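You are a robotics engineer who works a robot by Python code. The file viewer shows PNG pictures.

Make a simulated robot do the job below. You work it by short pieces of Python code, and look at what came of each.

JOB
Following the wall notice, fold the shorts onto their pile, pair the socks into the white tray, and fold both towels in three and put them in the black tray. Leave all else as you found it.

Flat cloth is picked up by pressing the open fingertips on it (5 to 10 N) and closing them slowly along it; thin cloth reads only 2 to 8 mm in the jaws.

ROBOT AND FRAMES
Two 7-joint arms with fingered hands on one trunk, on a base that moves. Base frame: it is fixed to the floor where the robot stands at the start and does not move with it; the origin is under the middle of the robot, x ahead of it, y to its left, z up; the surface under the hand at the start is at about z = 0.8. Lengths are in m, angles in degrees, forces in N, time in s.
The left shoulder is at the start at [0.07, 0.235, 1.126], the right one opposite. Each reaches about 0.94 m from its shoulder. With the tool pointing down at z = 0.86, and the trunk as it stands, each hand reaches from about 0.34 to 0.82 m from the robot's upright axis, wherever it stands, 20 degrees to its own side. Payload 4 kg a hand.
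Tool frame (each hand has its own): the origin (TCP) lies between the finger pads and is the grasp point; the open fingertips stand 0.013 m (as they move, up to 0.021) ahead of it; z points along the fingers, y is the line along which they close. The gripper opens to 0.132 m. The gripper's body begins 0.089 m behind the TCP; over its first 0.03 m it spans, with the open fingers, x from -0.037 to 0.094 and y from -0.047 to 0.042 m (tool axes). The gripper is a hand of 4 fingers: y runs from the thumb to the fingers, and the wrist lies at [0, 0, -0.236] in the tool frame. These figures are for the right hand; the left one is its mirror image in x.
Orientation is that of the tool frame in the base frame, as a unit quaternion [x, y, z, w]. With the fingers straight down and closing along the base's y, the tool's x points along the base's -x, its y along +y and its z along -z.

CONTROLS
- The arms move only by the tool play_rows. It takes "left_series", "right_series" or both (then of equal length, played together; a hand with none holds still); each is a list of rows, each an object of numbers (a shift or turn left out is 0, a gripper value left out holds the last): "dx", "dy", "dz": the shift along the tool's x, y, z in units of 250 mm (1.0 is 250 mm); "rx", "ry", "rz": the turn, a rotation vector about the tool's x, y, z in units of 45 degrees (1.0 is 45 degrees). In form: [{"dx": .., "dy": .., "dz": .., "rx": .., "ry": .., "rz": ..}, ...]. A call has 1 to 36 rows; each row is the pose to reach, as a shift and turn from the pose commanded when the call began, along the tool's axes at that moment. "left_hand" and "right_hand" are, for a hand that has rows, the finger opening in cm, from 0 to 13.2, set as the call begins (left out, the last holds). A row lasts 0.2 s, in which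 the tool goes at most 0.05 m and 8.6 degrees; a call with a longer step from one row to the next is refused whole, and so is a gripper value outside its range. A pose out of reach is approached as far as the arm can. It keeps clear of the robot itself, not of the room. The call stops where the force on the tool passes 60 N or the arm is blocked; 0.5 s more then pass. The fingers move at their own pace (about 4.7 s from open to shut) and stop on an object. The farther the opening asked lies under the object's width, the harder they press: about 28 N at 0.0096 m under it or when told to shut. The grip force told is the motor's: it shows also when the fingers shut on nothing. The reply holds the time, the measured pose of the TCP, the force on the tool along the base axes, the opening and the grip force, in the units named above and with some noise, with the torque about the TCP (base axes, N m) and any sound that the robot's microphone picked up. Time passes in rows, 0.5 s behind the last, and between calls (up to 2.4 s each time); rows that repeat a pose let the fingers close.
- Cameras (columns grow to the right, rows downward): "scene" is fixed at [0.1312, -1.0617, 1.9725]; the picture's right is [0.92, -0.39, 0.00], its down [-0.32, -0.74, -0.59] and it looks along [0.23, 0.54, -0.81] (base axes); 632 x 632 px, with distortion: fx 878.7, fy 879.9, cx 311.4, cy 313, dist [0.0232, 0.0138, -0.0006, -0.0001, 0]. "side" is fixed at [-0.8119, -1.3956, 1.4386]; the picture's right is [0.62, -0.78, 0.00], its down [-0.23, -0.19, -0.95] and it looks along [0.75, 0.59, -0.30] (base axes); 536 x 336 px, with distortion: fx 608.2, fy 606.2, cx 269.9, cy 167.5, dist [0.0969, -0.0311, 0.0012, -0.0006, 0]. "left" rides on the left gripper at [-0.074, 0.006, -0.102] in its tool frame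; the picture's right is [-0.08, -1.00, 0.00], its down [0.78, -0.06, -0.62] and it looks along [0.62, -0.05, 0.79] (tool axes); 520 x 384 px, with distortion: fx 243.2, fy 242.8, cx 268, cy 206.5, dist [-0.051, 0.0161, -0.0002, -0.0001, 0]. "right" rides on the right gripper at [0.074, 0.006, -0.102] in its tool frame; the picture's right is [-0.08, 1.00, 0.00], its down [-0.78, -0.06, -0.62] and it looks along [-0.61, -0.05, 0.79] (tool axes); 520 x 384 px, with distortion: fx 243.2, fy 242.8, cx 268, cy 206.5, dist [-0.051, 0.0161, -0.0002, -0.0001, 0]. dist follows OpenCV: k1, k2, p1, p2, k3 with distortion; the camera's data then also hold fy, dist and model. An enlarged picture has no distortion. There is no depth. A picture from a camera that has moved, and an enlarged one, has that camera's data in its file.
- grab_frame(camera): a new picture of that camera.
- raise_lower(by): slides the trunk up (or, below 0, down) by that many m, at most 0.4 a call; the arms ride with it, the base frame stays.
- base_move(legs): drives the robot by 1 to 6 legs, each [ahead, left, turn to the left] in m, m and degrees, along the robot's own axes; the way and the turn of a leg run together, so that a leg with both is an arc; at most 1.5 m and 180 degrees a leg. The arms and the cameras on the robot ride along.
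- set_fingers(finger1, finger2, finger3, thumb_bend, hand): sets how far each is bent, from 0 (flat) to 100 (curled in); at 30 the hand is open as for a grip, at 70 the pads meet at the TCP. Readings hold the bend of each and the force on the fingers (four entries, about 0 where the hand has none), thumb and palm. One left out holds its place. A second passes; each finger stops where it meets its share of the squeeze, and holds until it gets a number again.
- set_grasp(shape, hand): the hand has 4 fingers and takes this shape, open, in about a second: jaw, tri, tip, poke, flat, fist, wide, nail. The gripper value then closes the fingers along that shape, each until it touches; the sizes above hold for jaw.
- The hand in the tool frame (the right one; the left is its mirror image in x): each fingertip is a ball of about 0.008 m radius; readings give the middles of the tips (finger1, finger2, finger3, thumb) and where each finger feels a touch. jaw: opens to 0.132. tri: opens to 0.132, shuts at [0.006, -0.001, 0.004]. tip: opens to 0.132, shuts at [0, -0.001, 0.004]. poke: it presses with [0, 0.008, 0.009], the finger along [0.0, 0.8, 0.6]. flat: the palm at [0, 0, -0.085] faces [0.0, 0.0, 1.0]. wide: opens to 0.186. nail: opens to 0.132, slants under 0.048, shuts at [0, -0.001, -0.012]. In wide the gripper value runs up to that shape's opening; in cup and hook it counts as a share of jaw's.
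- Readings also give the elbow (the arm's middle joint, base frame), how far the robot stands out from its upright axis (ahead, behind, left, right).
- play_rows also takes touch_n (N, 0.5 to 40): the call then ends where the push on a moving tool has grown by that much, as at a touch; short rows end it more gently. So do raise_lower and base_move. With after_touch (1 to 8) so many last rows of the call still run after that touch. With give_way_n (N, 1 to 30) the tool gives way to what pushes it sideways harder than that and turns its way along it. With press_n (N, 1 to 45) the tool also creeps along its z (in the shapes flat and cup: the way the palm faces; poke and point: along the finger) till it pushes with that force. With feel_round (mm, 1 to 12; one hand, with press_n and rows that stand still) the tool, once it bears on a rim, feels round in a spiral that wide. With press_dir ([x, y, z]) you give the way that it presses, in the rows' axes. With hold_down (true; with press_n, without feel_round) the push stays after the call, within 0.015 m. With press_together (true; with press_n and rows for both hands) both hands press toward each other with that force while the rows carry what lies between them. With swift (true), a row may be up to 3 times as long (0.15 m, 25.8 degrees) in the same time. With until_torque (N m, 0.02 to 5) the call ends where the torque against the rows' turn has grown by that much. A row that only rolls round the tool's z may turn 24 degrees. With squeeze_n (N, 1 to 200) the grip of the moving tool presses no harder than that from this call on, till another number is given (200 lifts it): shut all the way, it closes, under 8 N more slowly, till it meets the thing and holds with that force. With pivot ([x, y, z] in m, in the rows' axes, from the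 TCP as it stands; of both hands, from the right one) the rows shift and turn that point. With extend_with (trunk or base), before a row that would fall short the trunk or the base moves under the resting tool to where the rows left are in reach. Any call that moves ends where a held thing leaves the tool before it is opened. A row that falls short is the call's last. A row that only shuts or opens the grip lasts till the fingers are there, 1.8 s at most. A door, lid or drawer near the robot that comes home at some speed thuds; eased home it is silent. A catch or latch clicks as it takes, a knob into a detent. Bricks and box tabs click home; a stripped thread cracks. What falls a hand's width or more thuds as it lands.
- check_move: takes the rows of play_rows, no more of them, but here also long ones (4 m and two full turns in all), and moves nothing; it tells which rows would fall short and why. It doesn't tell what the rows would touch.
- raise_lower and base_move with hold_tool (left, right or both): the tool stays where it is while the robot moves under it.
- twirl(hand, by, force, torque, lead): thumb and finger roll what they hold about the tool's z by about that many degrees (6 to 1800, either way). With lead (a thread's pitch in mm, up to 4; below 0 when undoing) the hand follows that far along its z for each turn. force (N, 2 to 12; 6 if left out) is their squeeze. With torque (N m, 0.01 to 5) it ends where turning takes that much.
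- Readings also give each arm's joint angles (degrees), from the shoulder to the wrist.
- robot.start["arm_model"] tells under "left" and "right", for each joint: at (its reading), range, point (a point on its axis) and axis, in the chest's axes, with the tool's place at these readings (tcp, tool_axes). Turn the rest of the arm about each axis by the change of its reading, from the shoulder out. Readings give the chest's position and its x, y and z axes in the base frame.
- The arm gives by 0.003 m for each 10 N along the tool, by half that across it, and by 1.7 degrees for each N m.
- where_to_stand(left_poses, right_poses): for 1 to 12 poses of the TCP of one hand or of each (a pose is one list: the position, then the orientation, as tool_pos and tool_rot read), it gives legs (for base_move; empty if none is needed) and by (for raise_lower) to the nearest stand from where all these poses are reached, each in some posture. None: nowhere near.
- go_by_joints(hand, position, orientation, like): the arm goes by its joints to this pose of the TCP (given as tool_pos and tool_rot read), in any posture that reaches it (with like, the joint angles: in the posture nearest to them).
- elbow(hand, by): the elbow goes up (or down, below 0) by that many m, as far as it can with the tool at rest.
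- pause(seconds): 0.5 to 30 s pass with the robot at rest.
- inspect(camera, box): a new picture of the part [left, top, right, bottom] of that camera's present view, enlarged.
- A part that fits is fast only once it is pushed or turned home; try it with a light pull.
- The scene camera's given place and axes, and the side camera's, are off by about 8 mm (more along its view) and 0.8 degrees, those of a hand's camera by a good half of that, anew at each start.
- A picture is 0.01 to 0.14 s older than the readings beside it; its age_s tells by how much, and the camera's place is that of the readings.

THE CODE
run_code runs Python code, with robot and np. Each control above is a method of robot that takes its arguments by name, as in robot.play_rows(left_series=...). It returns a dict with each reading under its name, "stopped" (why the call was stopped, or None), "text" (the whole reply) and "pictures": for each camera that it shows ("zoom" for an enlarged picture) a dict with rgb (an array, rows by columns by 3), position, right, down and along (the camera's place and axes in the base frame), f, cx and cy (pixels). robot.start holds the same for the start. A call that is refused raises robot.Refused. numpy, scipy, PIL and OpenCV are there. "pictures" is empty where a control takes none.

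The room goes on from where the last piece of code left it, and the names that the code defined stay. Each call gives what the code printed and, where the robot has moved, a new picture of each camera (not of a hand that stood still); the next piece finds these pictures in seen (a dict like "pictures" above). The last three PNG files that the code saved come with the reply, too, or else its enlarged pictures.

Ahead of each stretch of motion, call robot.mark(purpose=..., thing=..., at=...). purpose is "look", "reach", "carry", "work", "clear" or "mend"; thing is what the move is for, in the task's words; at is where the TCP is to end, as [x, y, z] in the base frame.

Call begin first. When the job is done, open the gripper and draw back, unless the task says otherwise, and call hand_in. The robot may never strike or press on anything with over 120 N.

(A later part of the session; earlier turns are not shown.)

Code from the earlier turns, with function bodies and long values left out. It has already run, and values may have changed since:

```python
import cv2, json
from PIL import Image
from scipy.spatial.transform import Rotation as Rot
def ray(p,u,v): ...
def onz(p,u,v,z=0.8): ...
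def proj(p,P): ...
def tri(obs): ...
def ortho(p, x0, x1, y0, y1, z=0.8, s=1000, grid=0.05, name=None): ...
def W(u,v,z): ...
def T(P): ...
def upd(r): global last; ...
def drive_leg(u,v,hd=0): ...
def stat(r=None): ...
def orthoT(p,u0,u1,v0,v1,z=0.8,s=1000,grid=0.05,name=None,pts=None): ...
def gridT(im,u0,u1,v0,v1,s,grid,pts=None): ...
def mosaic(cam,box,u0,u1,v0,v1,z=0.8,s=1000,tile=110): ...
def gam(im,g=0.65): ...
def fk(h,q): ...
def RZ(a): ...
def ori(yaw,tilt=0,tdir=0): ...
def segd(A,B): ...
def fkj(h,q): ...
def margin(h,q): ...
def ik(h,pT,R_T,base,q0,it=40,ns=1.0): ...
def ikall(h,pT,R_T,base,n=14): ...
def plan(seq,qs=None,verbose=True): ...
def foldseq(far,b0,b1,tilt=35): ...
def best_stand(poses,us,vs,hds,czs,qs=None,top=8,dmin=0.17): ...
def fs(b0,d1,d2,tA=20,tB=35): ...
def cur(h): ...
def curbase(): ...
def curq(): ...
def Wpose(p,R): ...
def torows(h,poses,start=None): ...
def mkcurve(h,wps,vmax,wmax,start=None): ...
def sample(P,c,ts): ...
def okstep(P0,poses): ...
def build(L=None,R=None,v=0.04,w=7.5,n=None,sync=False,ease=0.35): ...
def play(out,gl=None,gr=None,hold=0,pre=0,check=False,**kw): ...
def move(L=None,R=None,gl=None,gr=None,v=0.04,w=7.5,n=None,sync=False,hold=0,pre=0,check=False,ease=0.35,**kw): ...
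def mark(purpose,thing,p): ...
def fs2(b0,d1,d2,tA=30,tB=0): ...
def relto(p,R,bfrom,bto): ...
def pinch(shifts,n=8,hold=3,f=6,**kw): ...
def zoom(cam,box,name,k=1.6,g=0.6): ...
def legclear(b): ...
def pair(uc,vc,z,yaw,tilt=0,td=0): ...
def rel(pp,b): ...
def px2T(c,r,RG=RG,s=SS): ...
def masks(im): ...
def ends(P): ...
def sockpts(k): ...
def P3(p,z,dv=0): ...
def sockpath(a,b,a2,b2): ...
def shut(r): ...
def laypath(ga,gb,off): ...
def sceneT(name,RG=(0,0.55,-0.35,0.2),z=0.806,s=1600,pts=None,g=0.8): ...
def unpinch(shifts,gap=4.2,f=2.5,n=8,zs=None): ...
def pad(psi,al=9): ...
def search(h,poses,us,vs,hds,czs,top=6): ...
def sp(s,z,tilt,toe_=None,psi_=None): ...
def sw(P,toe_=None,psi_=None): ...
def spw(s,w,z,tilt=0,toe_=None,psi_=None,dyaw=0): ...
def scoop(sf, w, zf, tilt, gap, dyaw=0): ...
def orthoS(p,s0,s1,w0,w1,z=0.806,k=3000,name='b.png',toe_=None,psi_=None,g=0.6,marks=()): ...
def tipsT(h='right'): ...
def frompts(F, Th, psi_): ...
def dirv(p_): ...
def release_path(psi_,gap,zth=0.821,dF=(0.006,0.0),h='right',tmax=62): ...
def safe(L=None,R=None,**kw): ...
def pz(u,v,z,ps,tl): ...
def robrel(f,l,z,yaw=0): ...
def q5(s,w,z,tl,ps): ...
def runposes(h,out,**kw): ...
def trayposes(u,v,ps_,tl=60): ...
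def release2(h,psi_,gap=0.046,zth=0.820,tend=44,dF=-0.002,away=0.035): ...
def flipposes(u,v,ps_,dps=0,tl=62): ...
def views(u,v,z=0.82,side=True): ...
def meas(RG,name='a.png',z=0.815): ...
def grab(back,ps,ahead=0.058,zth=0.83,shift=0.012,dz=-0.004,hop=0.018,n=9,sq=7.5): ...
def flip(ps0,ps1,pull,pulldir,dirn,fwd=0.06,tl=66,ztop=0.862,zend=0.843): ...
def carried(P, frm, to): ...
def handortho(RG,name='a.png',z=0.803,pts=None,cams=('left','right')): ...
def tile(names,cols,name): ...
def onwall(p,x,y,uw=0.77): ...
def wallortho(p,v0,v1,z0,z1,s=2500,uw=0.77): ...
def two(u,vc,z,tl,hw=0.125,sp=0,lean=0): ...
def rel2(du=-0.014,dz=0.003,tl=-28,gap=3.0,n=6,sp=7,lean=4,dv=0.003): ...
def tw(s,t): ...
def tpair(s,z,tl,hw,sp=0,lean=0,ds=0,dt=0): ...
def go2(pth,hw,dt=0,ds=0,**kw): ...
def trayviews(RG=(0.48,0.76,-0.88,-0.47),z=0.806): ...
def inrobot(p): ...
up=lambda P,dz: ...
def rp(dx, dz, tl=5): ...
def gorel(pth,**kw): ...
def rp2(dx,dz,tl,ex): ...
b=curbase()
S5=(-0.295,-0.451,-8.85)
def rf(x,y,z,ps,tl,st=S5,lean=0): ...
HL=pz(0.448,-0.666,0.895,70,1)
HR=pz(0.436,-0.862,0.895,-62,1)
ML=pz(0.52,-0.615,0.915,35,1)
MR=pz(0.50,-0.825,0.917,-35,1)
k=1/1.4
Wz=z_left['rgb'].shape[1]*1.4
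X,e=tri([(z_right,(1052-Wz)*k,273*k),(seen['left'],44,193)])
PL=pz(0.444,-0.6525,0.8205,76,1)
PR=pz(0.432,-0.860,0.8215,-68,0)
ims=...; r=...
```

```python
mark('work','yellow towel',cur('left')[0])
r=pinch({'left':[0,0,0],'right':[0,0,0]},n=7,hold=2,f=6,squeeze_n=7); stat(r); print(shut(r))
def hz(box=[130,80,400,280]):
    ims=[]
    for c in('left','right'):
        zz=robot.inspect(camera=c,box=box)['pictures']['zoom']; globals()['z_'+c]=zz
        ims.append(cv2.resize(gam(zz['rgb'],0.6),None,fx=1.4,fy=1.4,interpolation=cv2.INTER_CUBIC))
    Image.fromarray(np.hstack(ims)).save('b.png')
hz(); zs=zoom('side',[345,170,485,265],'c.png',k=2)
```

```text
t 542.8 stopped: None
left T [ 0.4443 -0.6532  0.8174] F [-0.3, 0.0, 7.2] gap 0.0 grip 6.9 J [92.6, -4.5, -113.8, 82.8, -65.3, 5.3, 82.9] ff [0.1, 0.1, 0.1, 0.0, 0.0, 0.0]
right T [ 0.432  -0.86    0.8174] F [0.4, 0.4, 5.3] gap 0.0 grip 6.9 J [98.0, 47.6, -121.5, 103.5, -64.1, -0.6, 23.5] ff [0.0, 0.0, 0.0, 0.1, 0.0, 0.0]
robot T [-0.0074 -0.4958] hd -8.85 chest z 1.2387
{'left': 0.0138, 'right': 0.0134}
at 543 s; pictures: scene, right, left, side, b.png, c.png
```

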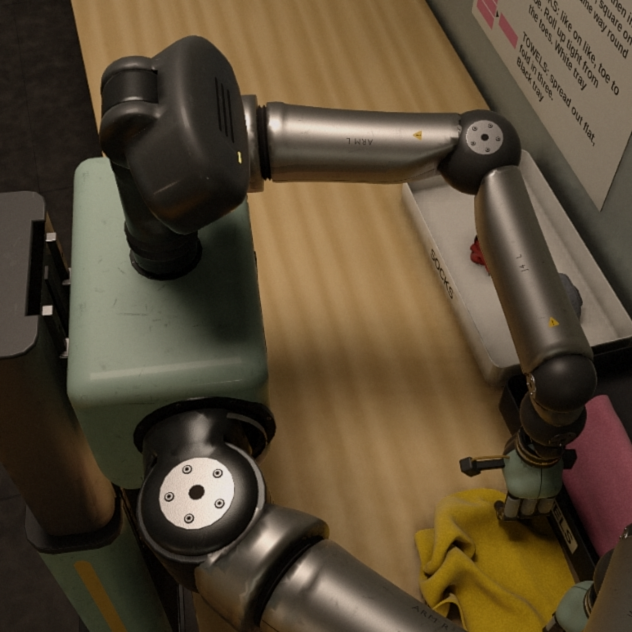

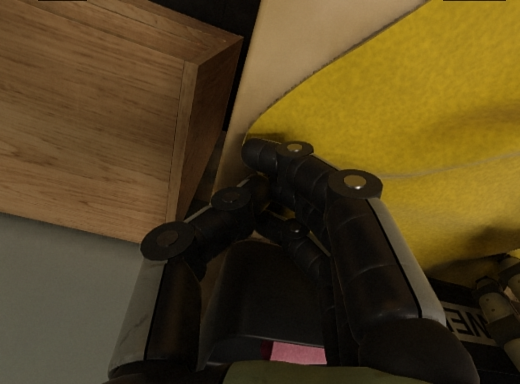

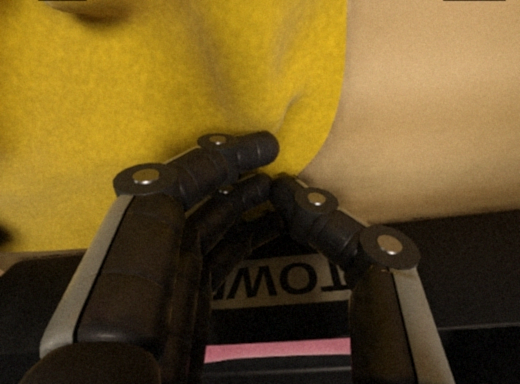

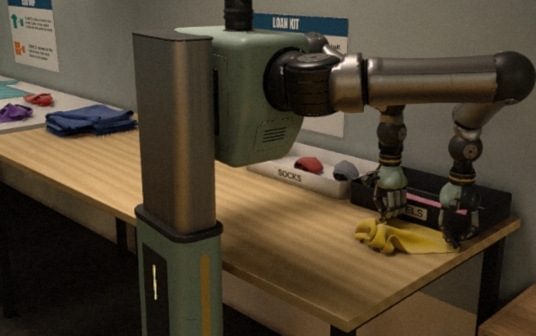

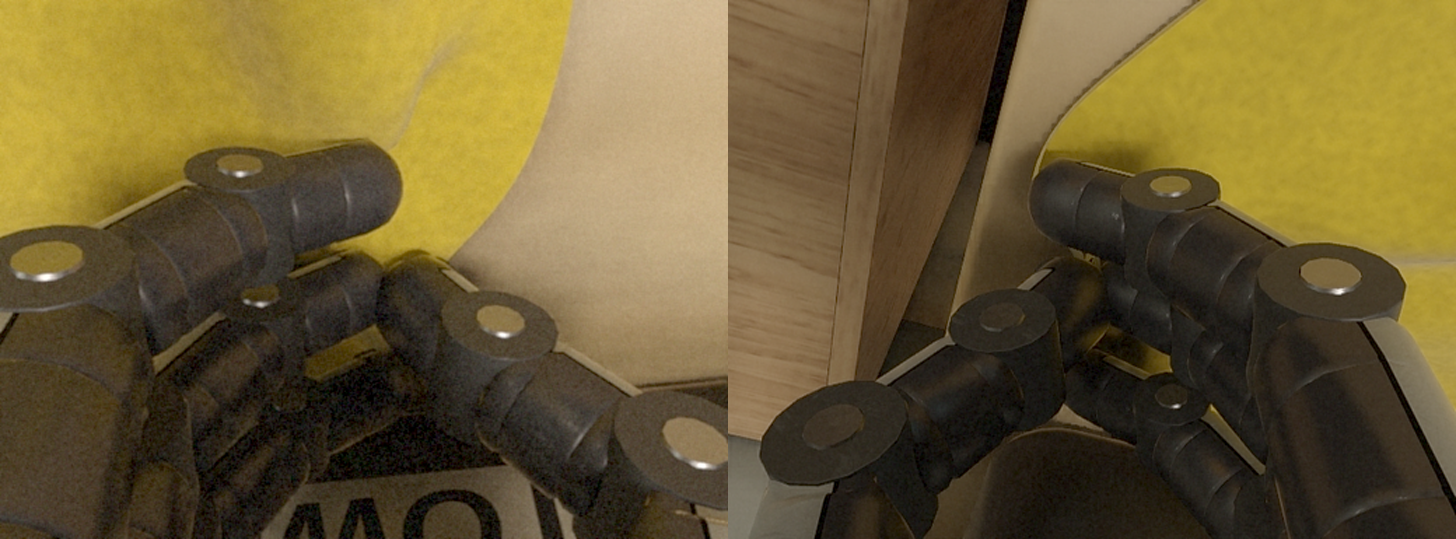

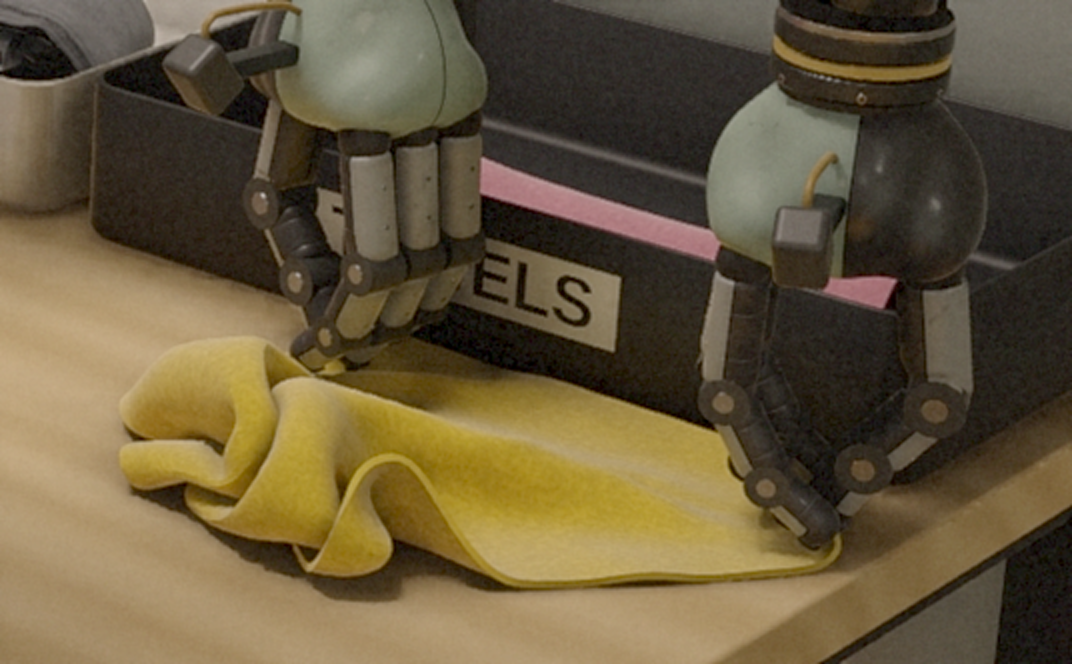

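```python
ims=[]
for c,box in(('left',[225,130,335,240]),('right',[215,130,325,240])):
    zz=robot.inspect(camera=c,box=box)['pictures']['zoom']
    ims.append(cv2.resize(gam(zz['rgb'],0.42),None,fx=1.4,fy=1.4,interpolation=cv2.INTER_CUBIC))
Image.fromarray(np.hstack(ims)).save('a.png')
zoom('side',[372,195,412,225],'b.png',k=1.4,g=0.5); zoom('side',[432,228,472,258],'c.png',k=1.4,g=0.5); tile(['b.png','c.png'],2,'b.png')
zoom('scene',[480,470,580,550],'c.png',k=1.3,g=0.5)
for h in('left','right'): print(h,r[h+'_fingertips'],r[h+'_bend'],r.get(h+'_touch'))
print(r['text'])
```

```text
left [[-0.0233, 0.0055, 0.0038], [0.0013, 0.0052, 0.0065], [0.0229, -0.0009, 0.0049], [-0.0005, -0.0082, 0.0031]] [71.0, 71.0, 74.0, 71.0] None
right [[0.0237, -0.0032, 0.0041], [0.0003, 0.0069, 0.0069], [-0.0231, -0.003, 0.004], [0.0002, -0.0062, 0.0042]] [74.0, 70.0, 74.0, 70.0] None
time_s: 542.8
left_tool_pos: [0.5965, -0.6977, 0.8174]
left_tool_rot: [0.984, -0.177, -0.001, 0.01]
left_force: [-0.3, 0.0, 7.2]
left_mean force: [-0.35, -0.49, 5.99]
left_moment: [-0.04, 0.06, 0.0]
left_finger_gap: 0.0
left_grip_force: 6.9
left_shape: jaw
left_bend: [71.0, 71.0, 74.0, 71.0]
left_finger forces: [0.1, 0.1, 0.1, 0.0, 0.0, 0.0]
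left_fingertips: [[-0.0233, 0.0055, 0.0038], [0.0013, 0.0052, 0.0065], [0.0229, -0.0009, 0.0049], [-0.0005, -0.0082, 0.0031]]
left_joint angles: [92.6, -4.5, -113.8, 82.8, -65.3, 5.3, 82.9]
left_elbow: [0.606, -0.4281, 1.2421]
right_tool_pos: [0.5618, -0.9019, 0.8174]
right_tool_rot: [-0.135, 0.991, 0.0, -0.003]
right_force: [0.4, 0.4, 5.3]
right_mean force: [0.21, 0.59, 5.91]
right_moment: [0.02, -0.01, 0.02]
right_finger_gap: 0.0
right_grip_force: 6.9
right_shape: jaw
right_bend: [74.0, 70.0, 74.0, 70.0]
right_finger forces: [0.0, 0.0, 0.0, 0.1, 0.0, 0.0]
right_fingertips: [[0.0237, -0.0032, 0.0041], [0.0003, 0.0069, 0.0069], [-0.0231, -0.003, 0.004], [0.0002, -0.0062, 0.0042]]
right_joint angles: [98.0, 47.6, -121.5, 103.5, -64.1, -0.6, 23.5]
right_elbow: [0.3461, -1.0351, 1.2579]
left joints allow a turn about the tool's z of: [280.0, -100.0]
right joints allow a turn about the tool's z of: [150.0, -200.0]
trunk travel left (down, up): [-0.719, 0.221]
robot x, y, heading: [0.1647, -0.4921, -15.1]
stands out: [0.56, 0.29, 0.3, 0.56]
chest position: [0.1619, -0.4943, 1.2387]
chest axes: [[0.9647, -0.2634, -0.0029], [0.2634, 0.9647, 0.0013], [0.0025, -0.002, 1.0]]
at 543 s; pictures: a.png, b.png, c.png
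```

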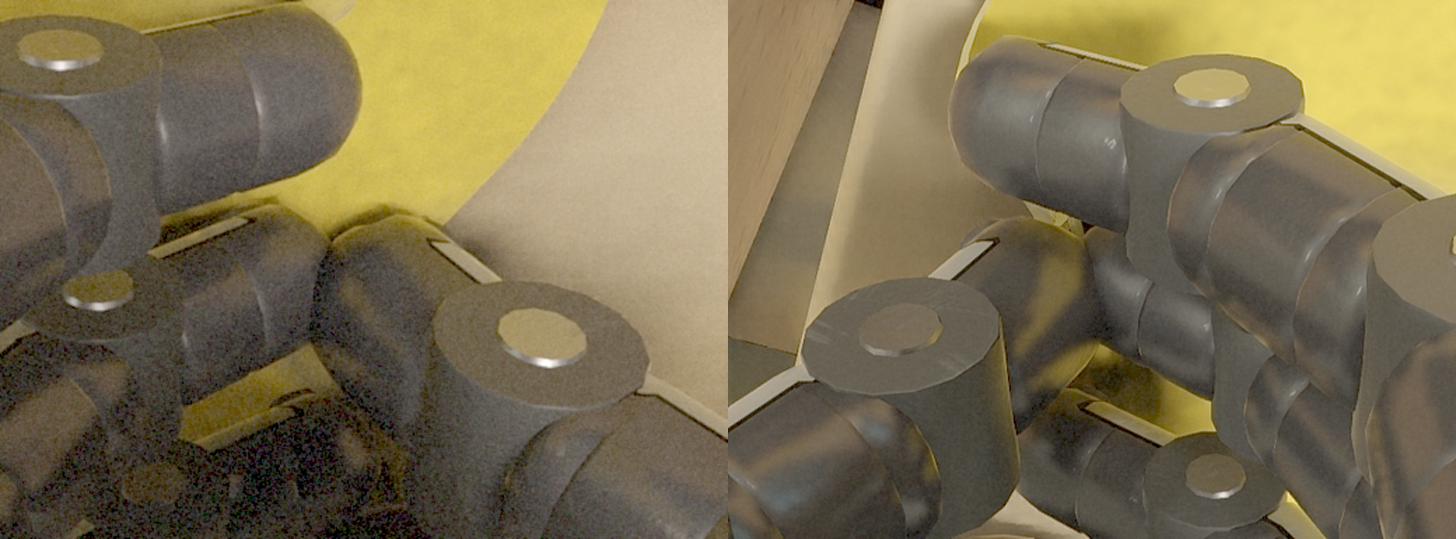

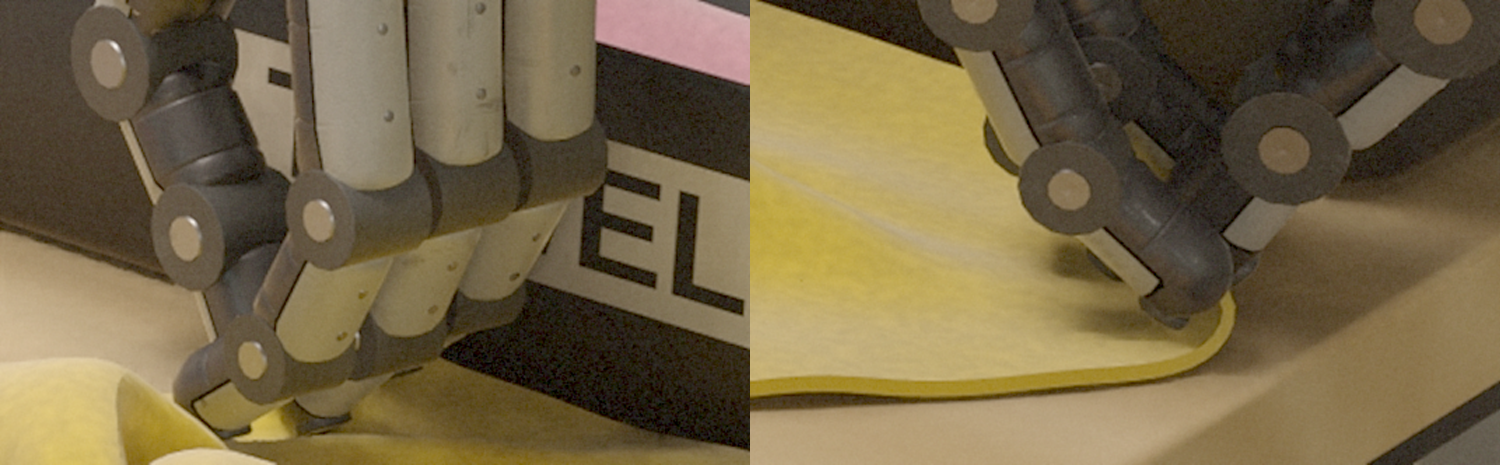

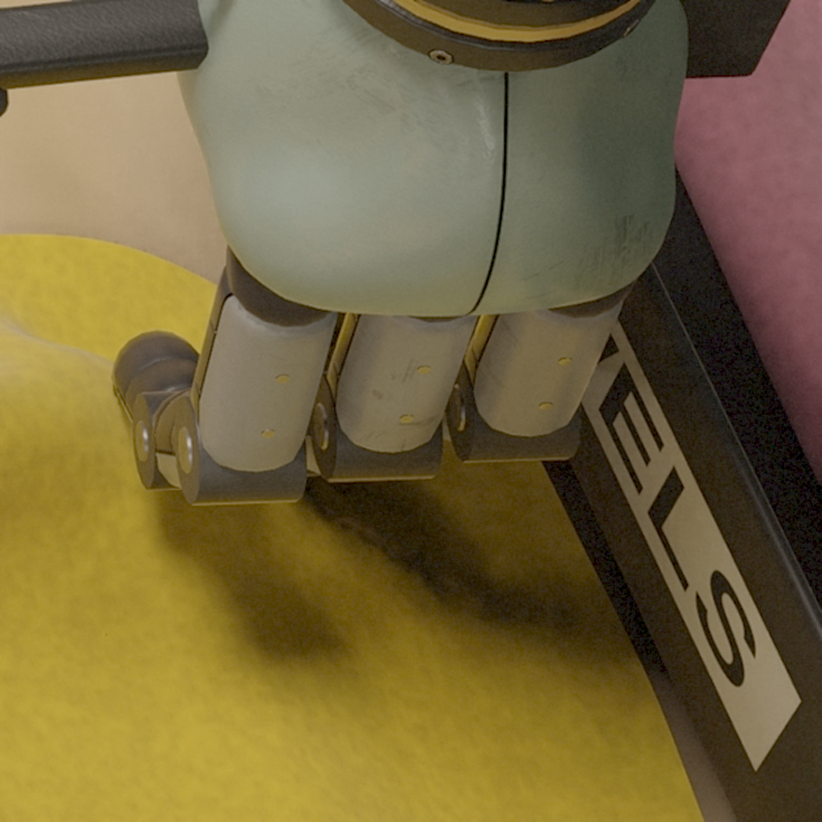

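```python
pl,pr=cur('left'),cur('right')
mark('reach','yellow towel',pl[0]+[-0.003,-0.003,0.02])
r=safe([(pl[0]+np.array([-0.003,-0.003,0.02]),pl[1])],[(pr[0]+np.array([-0.003,0.003,0.02]),pr[1])],sync=True,v=0.008); stat(r); print(shut(r))
hz(); zs=zoom('side',[345,170,485,265],'c.png',k=2)
handortho((0.34,0.54,-0.94,-0.60),'a.png',z=0.803)
```

```text
t 544.5 stopped: None
left T [ 0.4424 -0.656   0.8348] F [0.1, 0.2, 0.1] gap 0.0 grip 3.3 J [94.1, -4.4, -112.1, 84.1, -66.9, 6.1, 83.9] ff [0.0, 0.0, 0.1, 0.1, 0.0, 0.0]
right T [ 0.4292 -0.8563  0.8348] F [-0.1, 0.1, 0.5] gap 0.0 grip 3.3 J [99.8, 48.3, -120.5, 105.8, -66.3, 0.1, 25.0] ff [0.0, 0.0, 0.0, 0.0, 0.0, 0.1]
robot T [-0.0074 -0.4957] hd -8.85 chest z 1.2387
{'left': 0.0146, 'right': 0.0154}
at 550 s; pictures: scene, right, left, side, b.png, c.png, a.png
```

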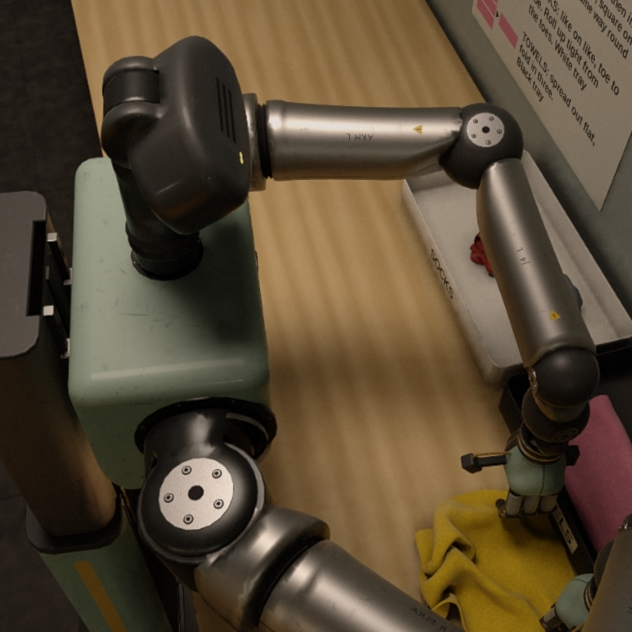

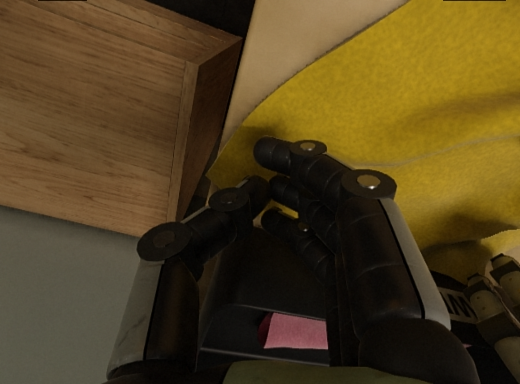

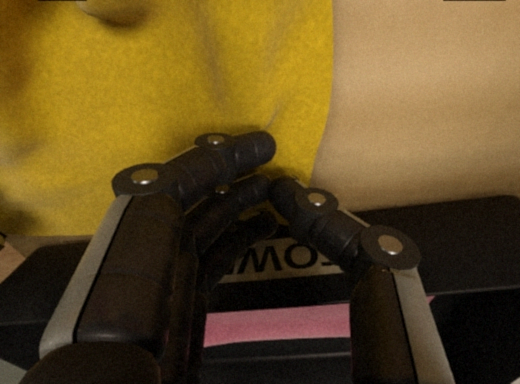

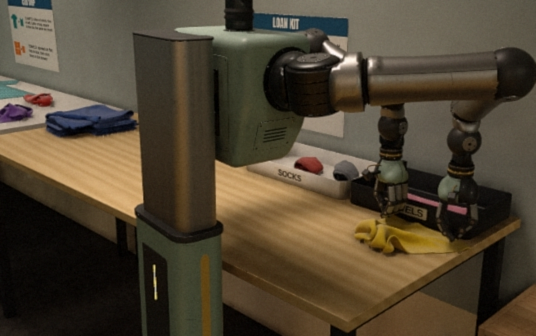

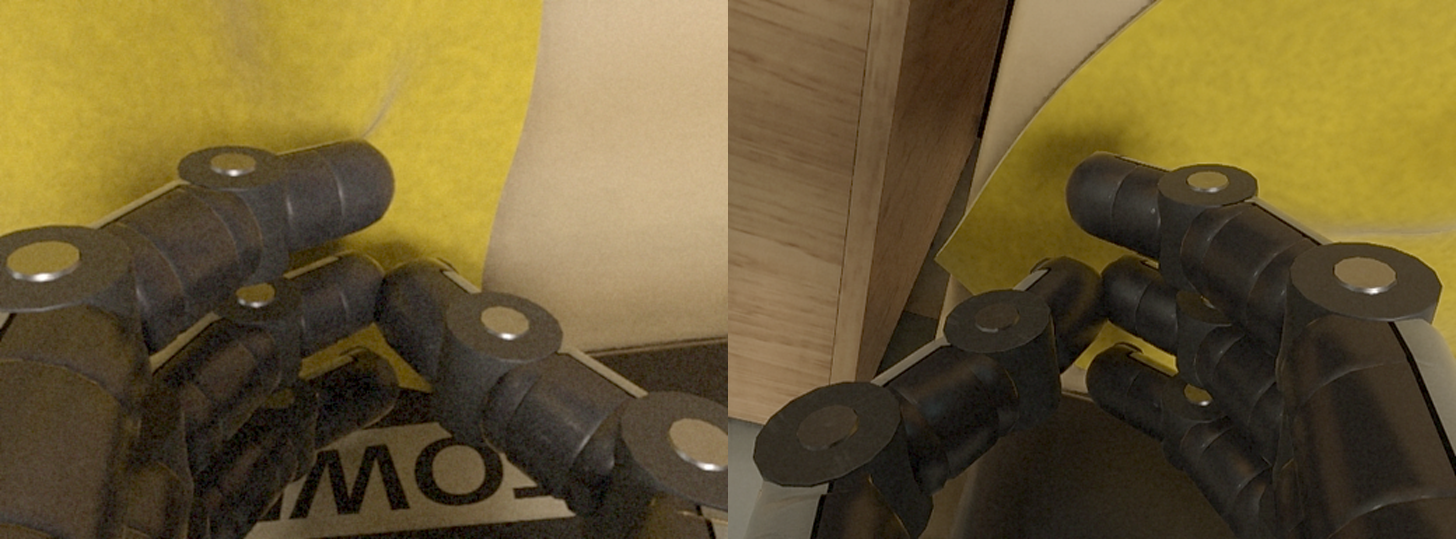

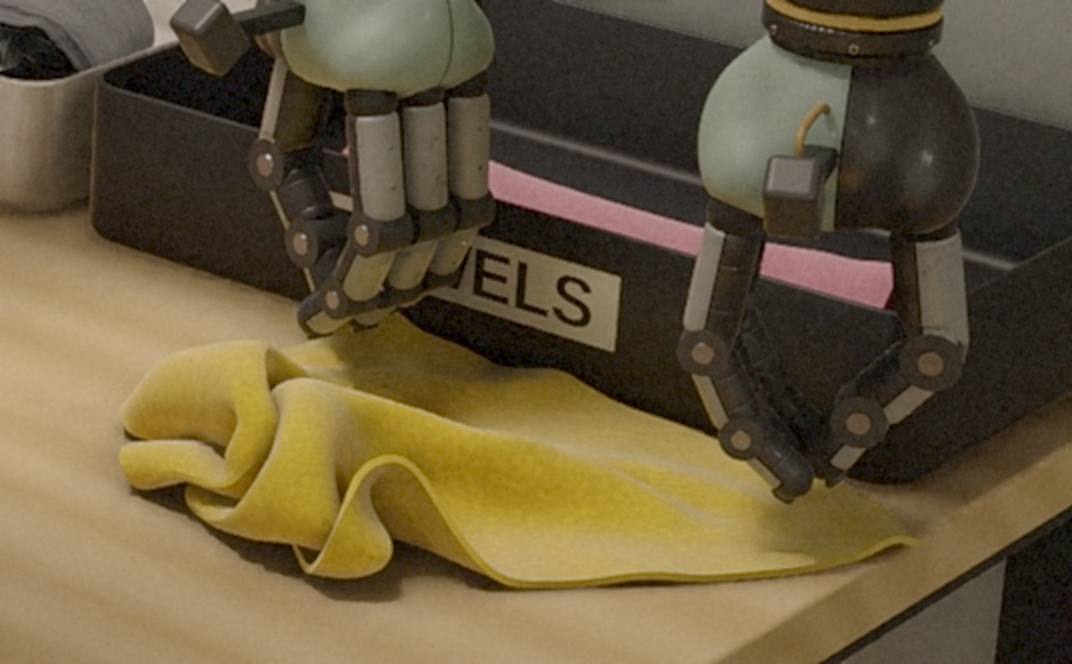

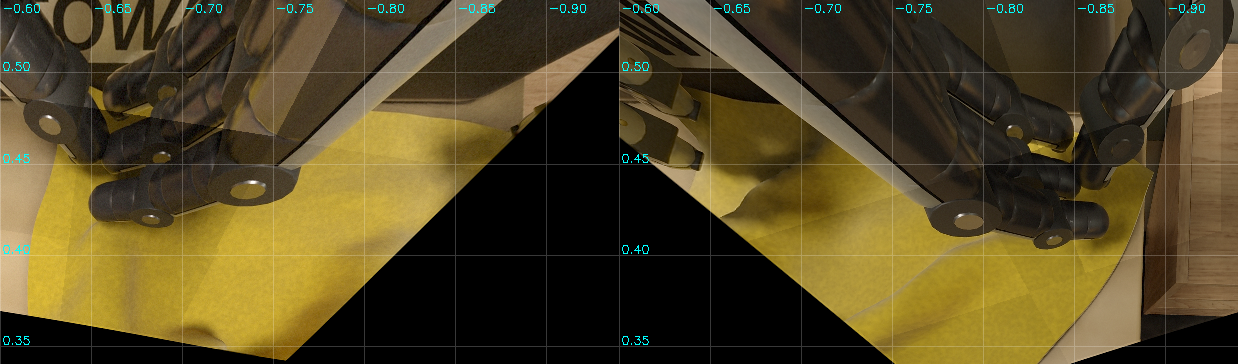

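```python
pl,pr=cur('left'),cur('right')
AL=(np.array([0.424,-0.654,0.8205]),pl[1]); AR=(np.array([0.412,-0.848,0.8205]),pr[1])
dd=np.array([-0.066,0.020,0])
b=curbase()
plan([(b,(AL[0]+dd,AL[1]),(AR[0]+dd,AR[1])),(b,pz(0.397,-0.635,0.82,-9,1),pz(0.365,-0.845,0.82,-9,1))],qs=curq())
mark('mend','yellow towel',AL[0]+dd)
r=safe([AL],[AR],sync=True,v=0.012)
if r is not None:
    out={h:[(cur(h)[0]+dd*k_,cur(h)[1]) for k_ in (0,0,0.08,0.24,0.42,0.6,0.78,0.93,1)] for h in('left','right')}
    r=play(out,press_n=3); stat(r)
    handortho((0.26,0.50,-0.92,-0.57),'a.png',z=0.803); zs=zoom('side',[330,170,485,275],'c.png',k=2)
```

```text
(np.float64(-0.008548521676124401), np.float64(-0.49879532152692935), np.float64(-8.85), np.float64(1.2387))  l m=18 q=[96, -5, -116, 100, -62, 1, 99] el=[0.42, -0.38, 1.26] r m=18 q=[97, 54, -122, 122, -66, -9, 34] el=[0.2, -1.04, 1.25] d=0.19
(np.float64(-0.008548521676124401), np.float64(-0.49879532152692935), np.float64(-8.85), np.float64(1.2387))  l m=17 q=[98, -6, -120, 93, -59, 8, 9] el=[0.42, -0.39, 1.27] r m=19 q=[98, 54, -122, 117, -65, -6, -30] el=[0.2, -1.04, 1.26] d=0.21
t 553.6 stopped: None
left T [ 0.3568 -0.6341  0.8179] F [1.1, -0.7, 2.7] gap 0.0 grip 7.0 J [90.8, -2.4, -110.4, 100.3, -68.5, -3.4, 96.8] ff [0.1, 0.0, 0.0, 0.0, 0.0, 0.1]
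right T [ 0.3456 -0.8284  0.8173] F [1.2, -0.4, 3.7] gap 0.0 grip 7.3 J [96.8, 54.3, -120.8, 122.1, -66.4, -9.8, 34.0] ff [0.0, 0.0, 0.0, 0.0, 0.0, 0.0]
robot T [-0.0073 -0.4958] hd -8.85 chest z 1.2386
at 563 s; pictures: scene, right, left, side, a.png, c.png
```

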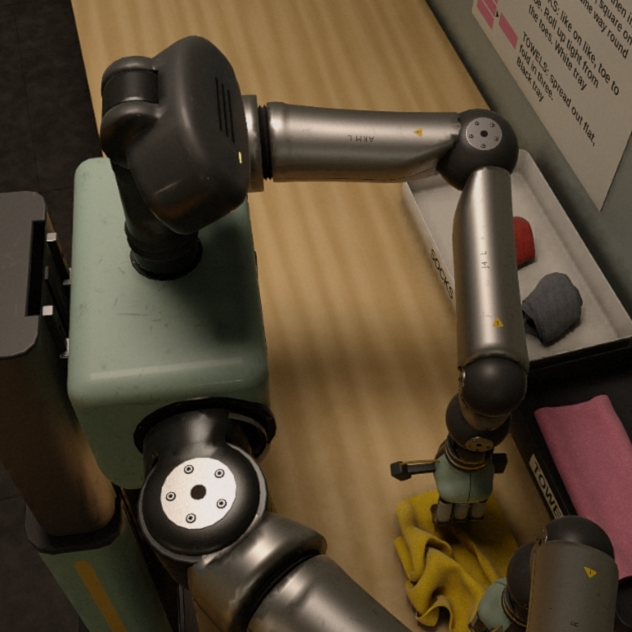

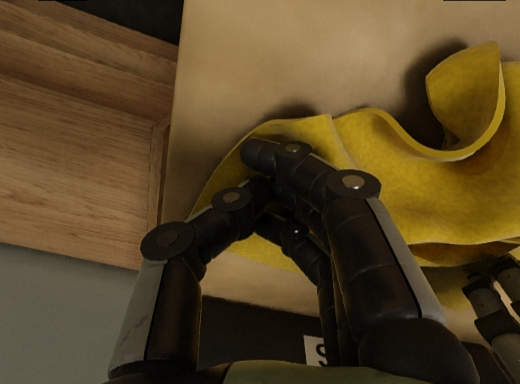

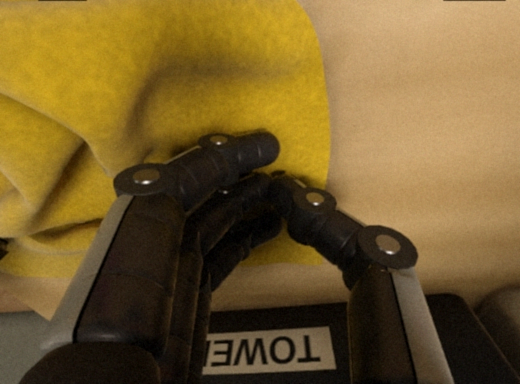

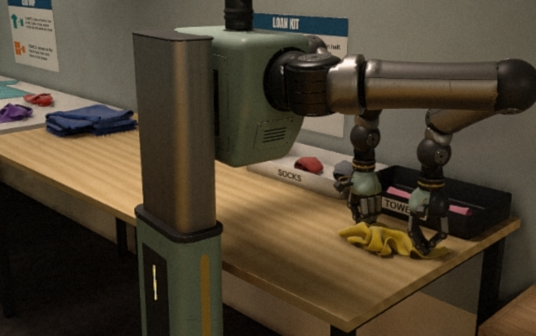

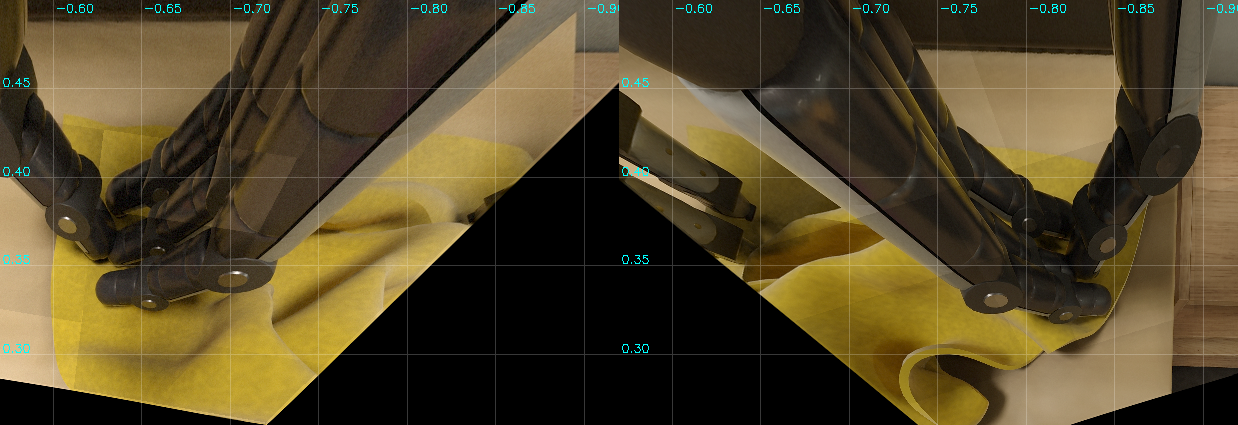

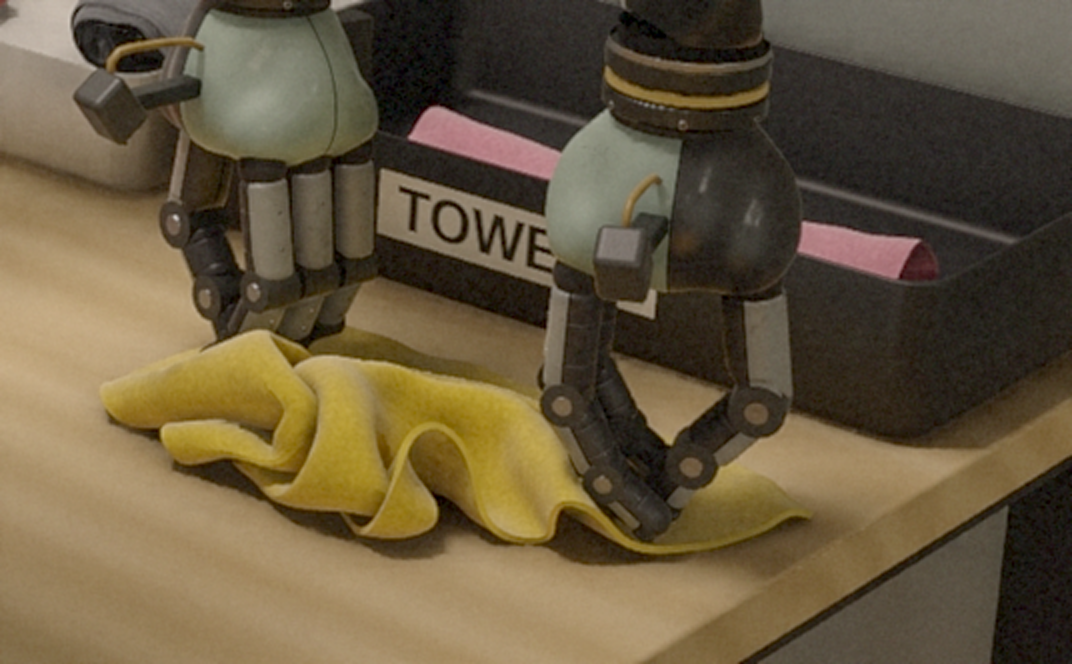

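```python
pl,pr=cur('left'),cur('right')
HL=pz(0.404,-0.632,0.85,-6,1); HR=pz(0.372,-0.843,0.85,-16,1)
ML=pz(0.372,-0.633,0.858,50,1); MR=pz(0.353,-0.833,0.858,-55,1)
mark('reach','yellow towel',HL[0]-[0,0,0.03])
r=safe([up(pl,0.015),ML,HL],[up(pr,0.015),MR,HR],sync=True,v=0.02,gl=4.8,gr=4.8); stat(r)
def quickortho(RG,z=0.803,pts=None,name='a.png',box=[60,0,460,300]):
    s=int(640/max(RG[1]-RG[0],RG[3]-RG[2])); ims=[]
    for c in('left','right'):
        zz=robot.inspect(camera=c,box=box)['pictures']['zoom']; globals()['z_'+c]=zz
        ims.append(gridT(gam(orthoT(zz,*RG,z,s),0.7),*RG,s,0.05,pts))
    Image.fromarray(np.hstack(ims)).save(name)
quickortho((0.28,0.50,-0.91,-0.57)); zs=zoom('side',[330,170,485,275],'c.png',k=2)
```

```text
t 567.2 stopped: None
left T [ 0.4049 -0.6321  0.8486] F [-0.1, 0.1, 0.2] gap 0.0472 grip 0.0 J [102.7, -4.6, -119.1, 95.8, -58.9, 10.7, 13.1] ff [0.0, 0.1, 0.0, 0.0, 0.0, 0.0]
right T [ 0.3721 -0.8427  0.8491] F [0.3, 0.1, 0.5] gap 0.0464 grip 0.1 J [103.0, 53.4, -122.1, 118.3, -67.7, -2.4, -21.0] ff [0.0, 0.0, 0.0, 0.1, 0.0, 0.0]
robot T [-0.0074 -0.4958] hd -8.85 chest z 1.2407
at 567 s; pictures: scene, right, left, side, a.png, c.png
```

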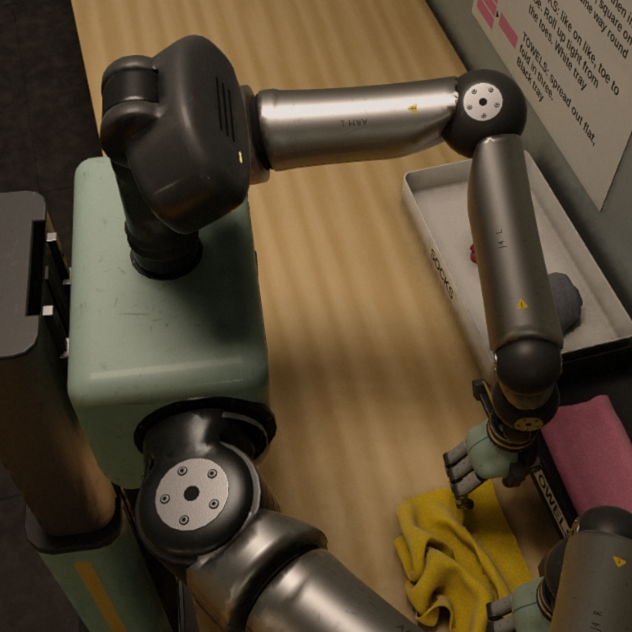

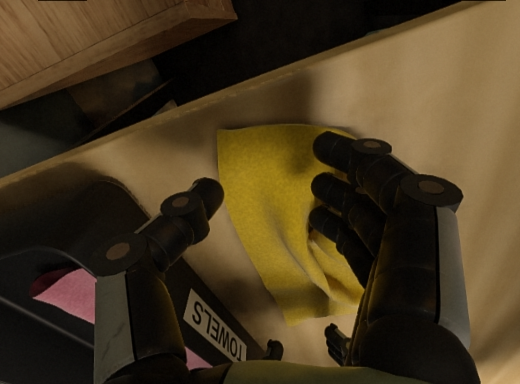

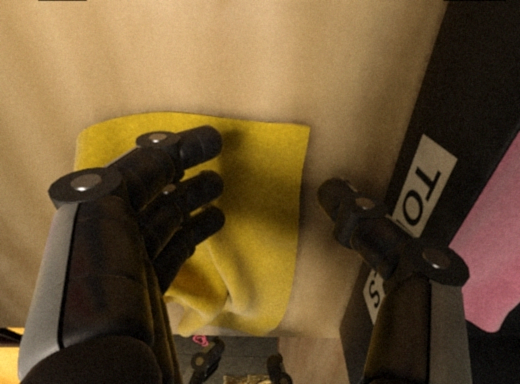

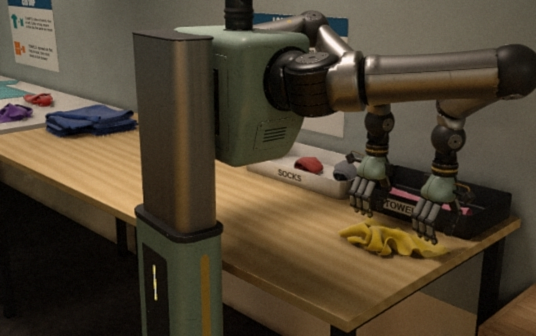

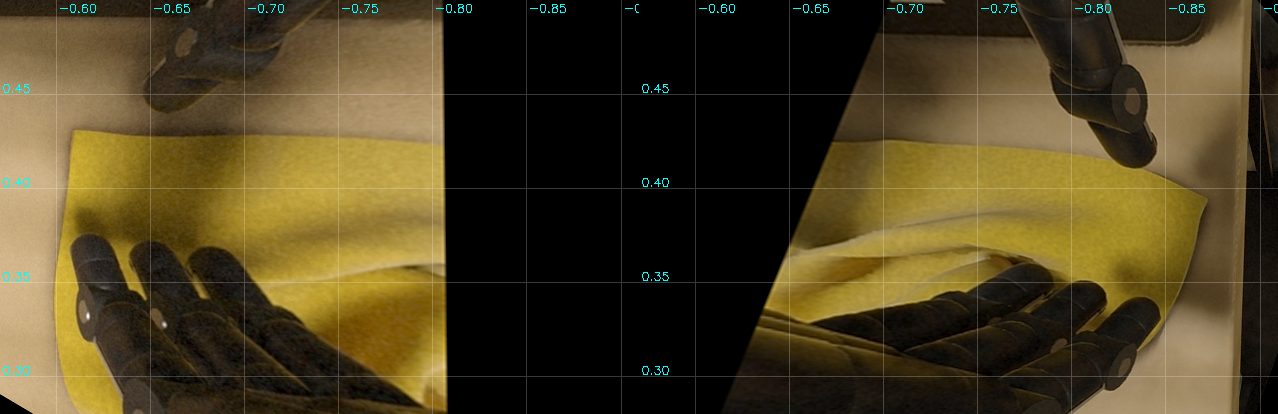

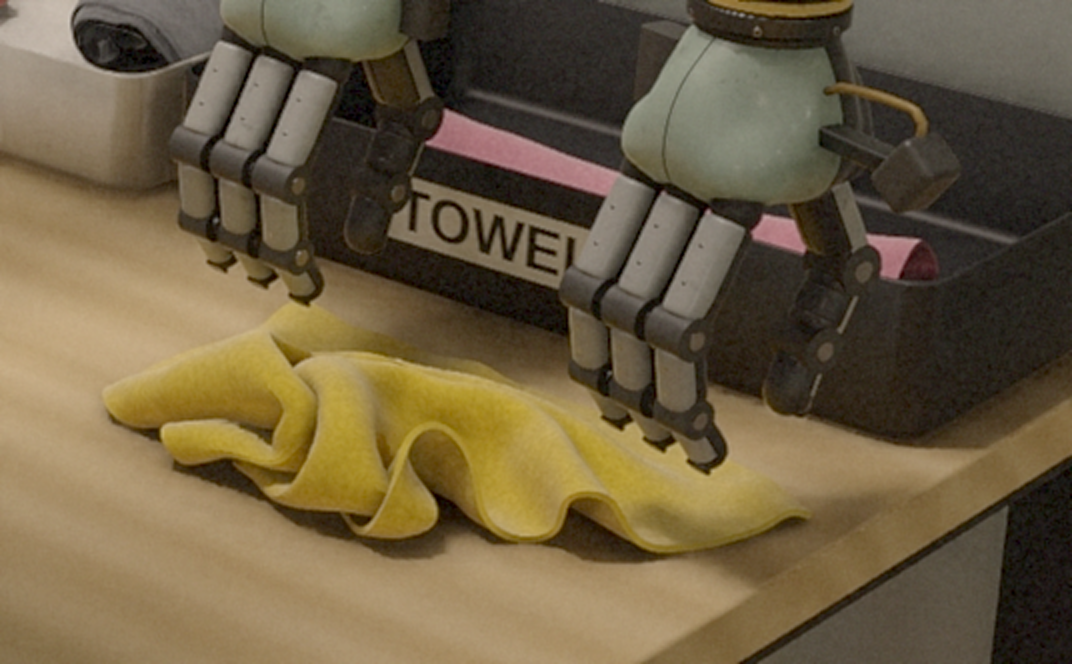

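```python
PL=pz(0.4045,-0.6305,0.8195,-5,1); PR=pz(0.3815,-0.8415,0.8195,-19,1)
mark('reach','yellow towel',PL[0])
r=safe([PL],[PR],sync=True,v=0.014)
if r is not None:
    r=play({h:[cur(h)]*3 for h in('left','right')},press_n=6)
    mark('work','yellow towel',cur('left')[0])
    r=pinch({'left':[0,0,0],'right':[0,0,0]},n=9,hold=2,f=6,squeeze_n=7); stat(r); print(shut(r))
    hz(); zs=zoom('side',[330,170,485,275],'c.png',k=2)
```

```text
t 574.4 stopped: None
left T [ 0.4036 -0.6307  0.816 ] F [0.0, -0.1, 4.2] gap 0.0 grip 6.8 J [98.8, -5.3, -121.2, 93.8, -57.4, 7.5, 12.8] ff [0.0, 0.0, 0.1, 0.0, 0.0, 0.0]
right T [ 0.381  -0.841   0.8152] F [-0.7, 0.9, 6.2] gap 0.0 grip 6.9 J [97.9, 51.3, -122.4, 113.8, -64.1, -4.9, -20.3] ff [0.1, 0.0, 0.1, 0.0, 0.0, 0.0]
robot T [-0.0074 -0.4957] hd -8.85 chest z 1.2407
{'left': 0.0193, 'right': 0.0221}
at 574 s; pictures: scene, right, left, side, b.png, c.png
```

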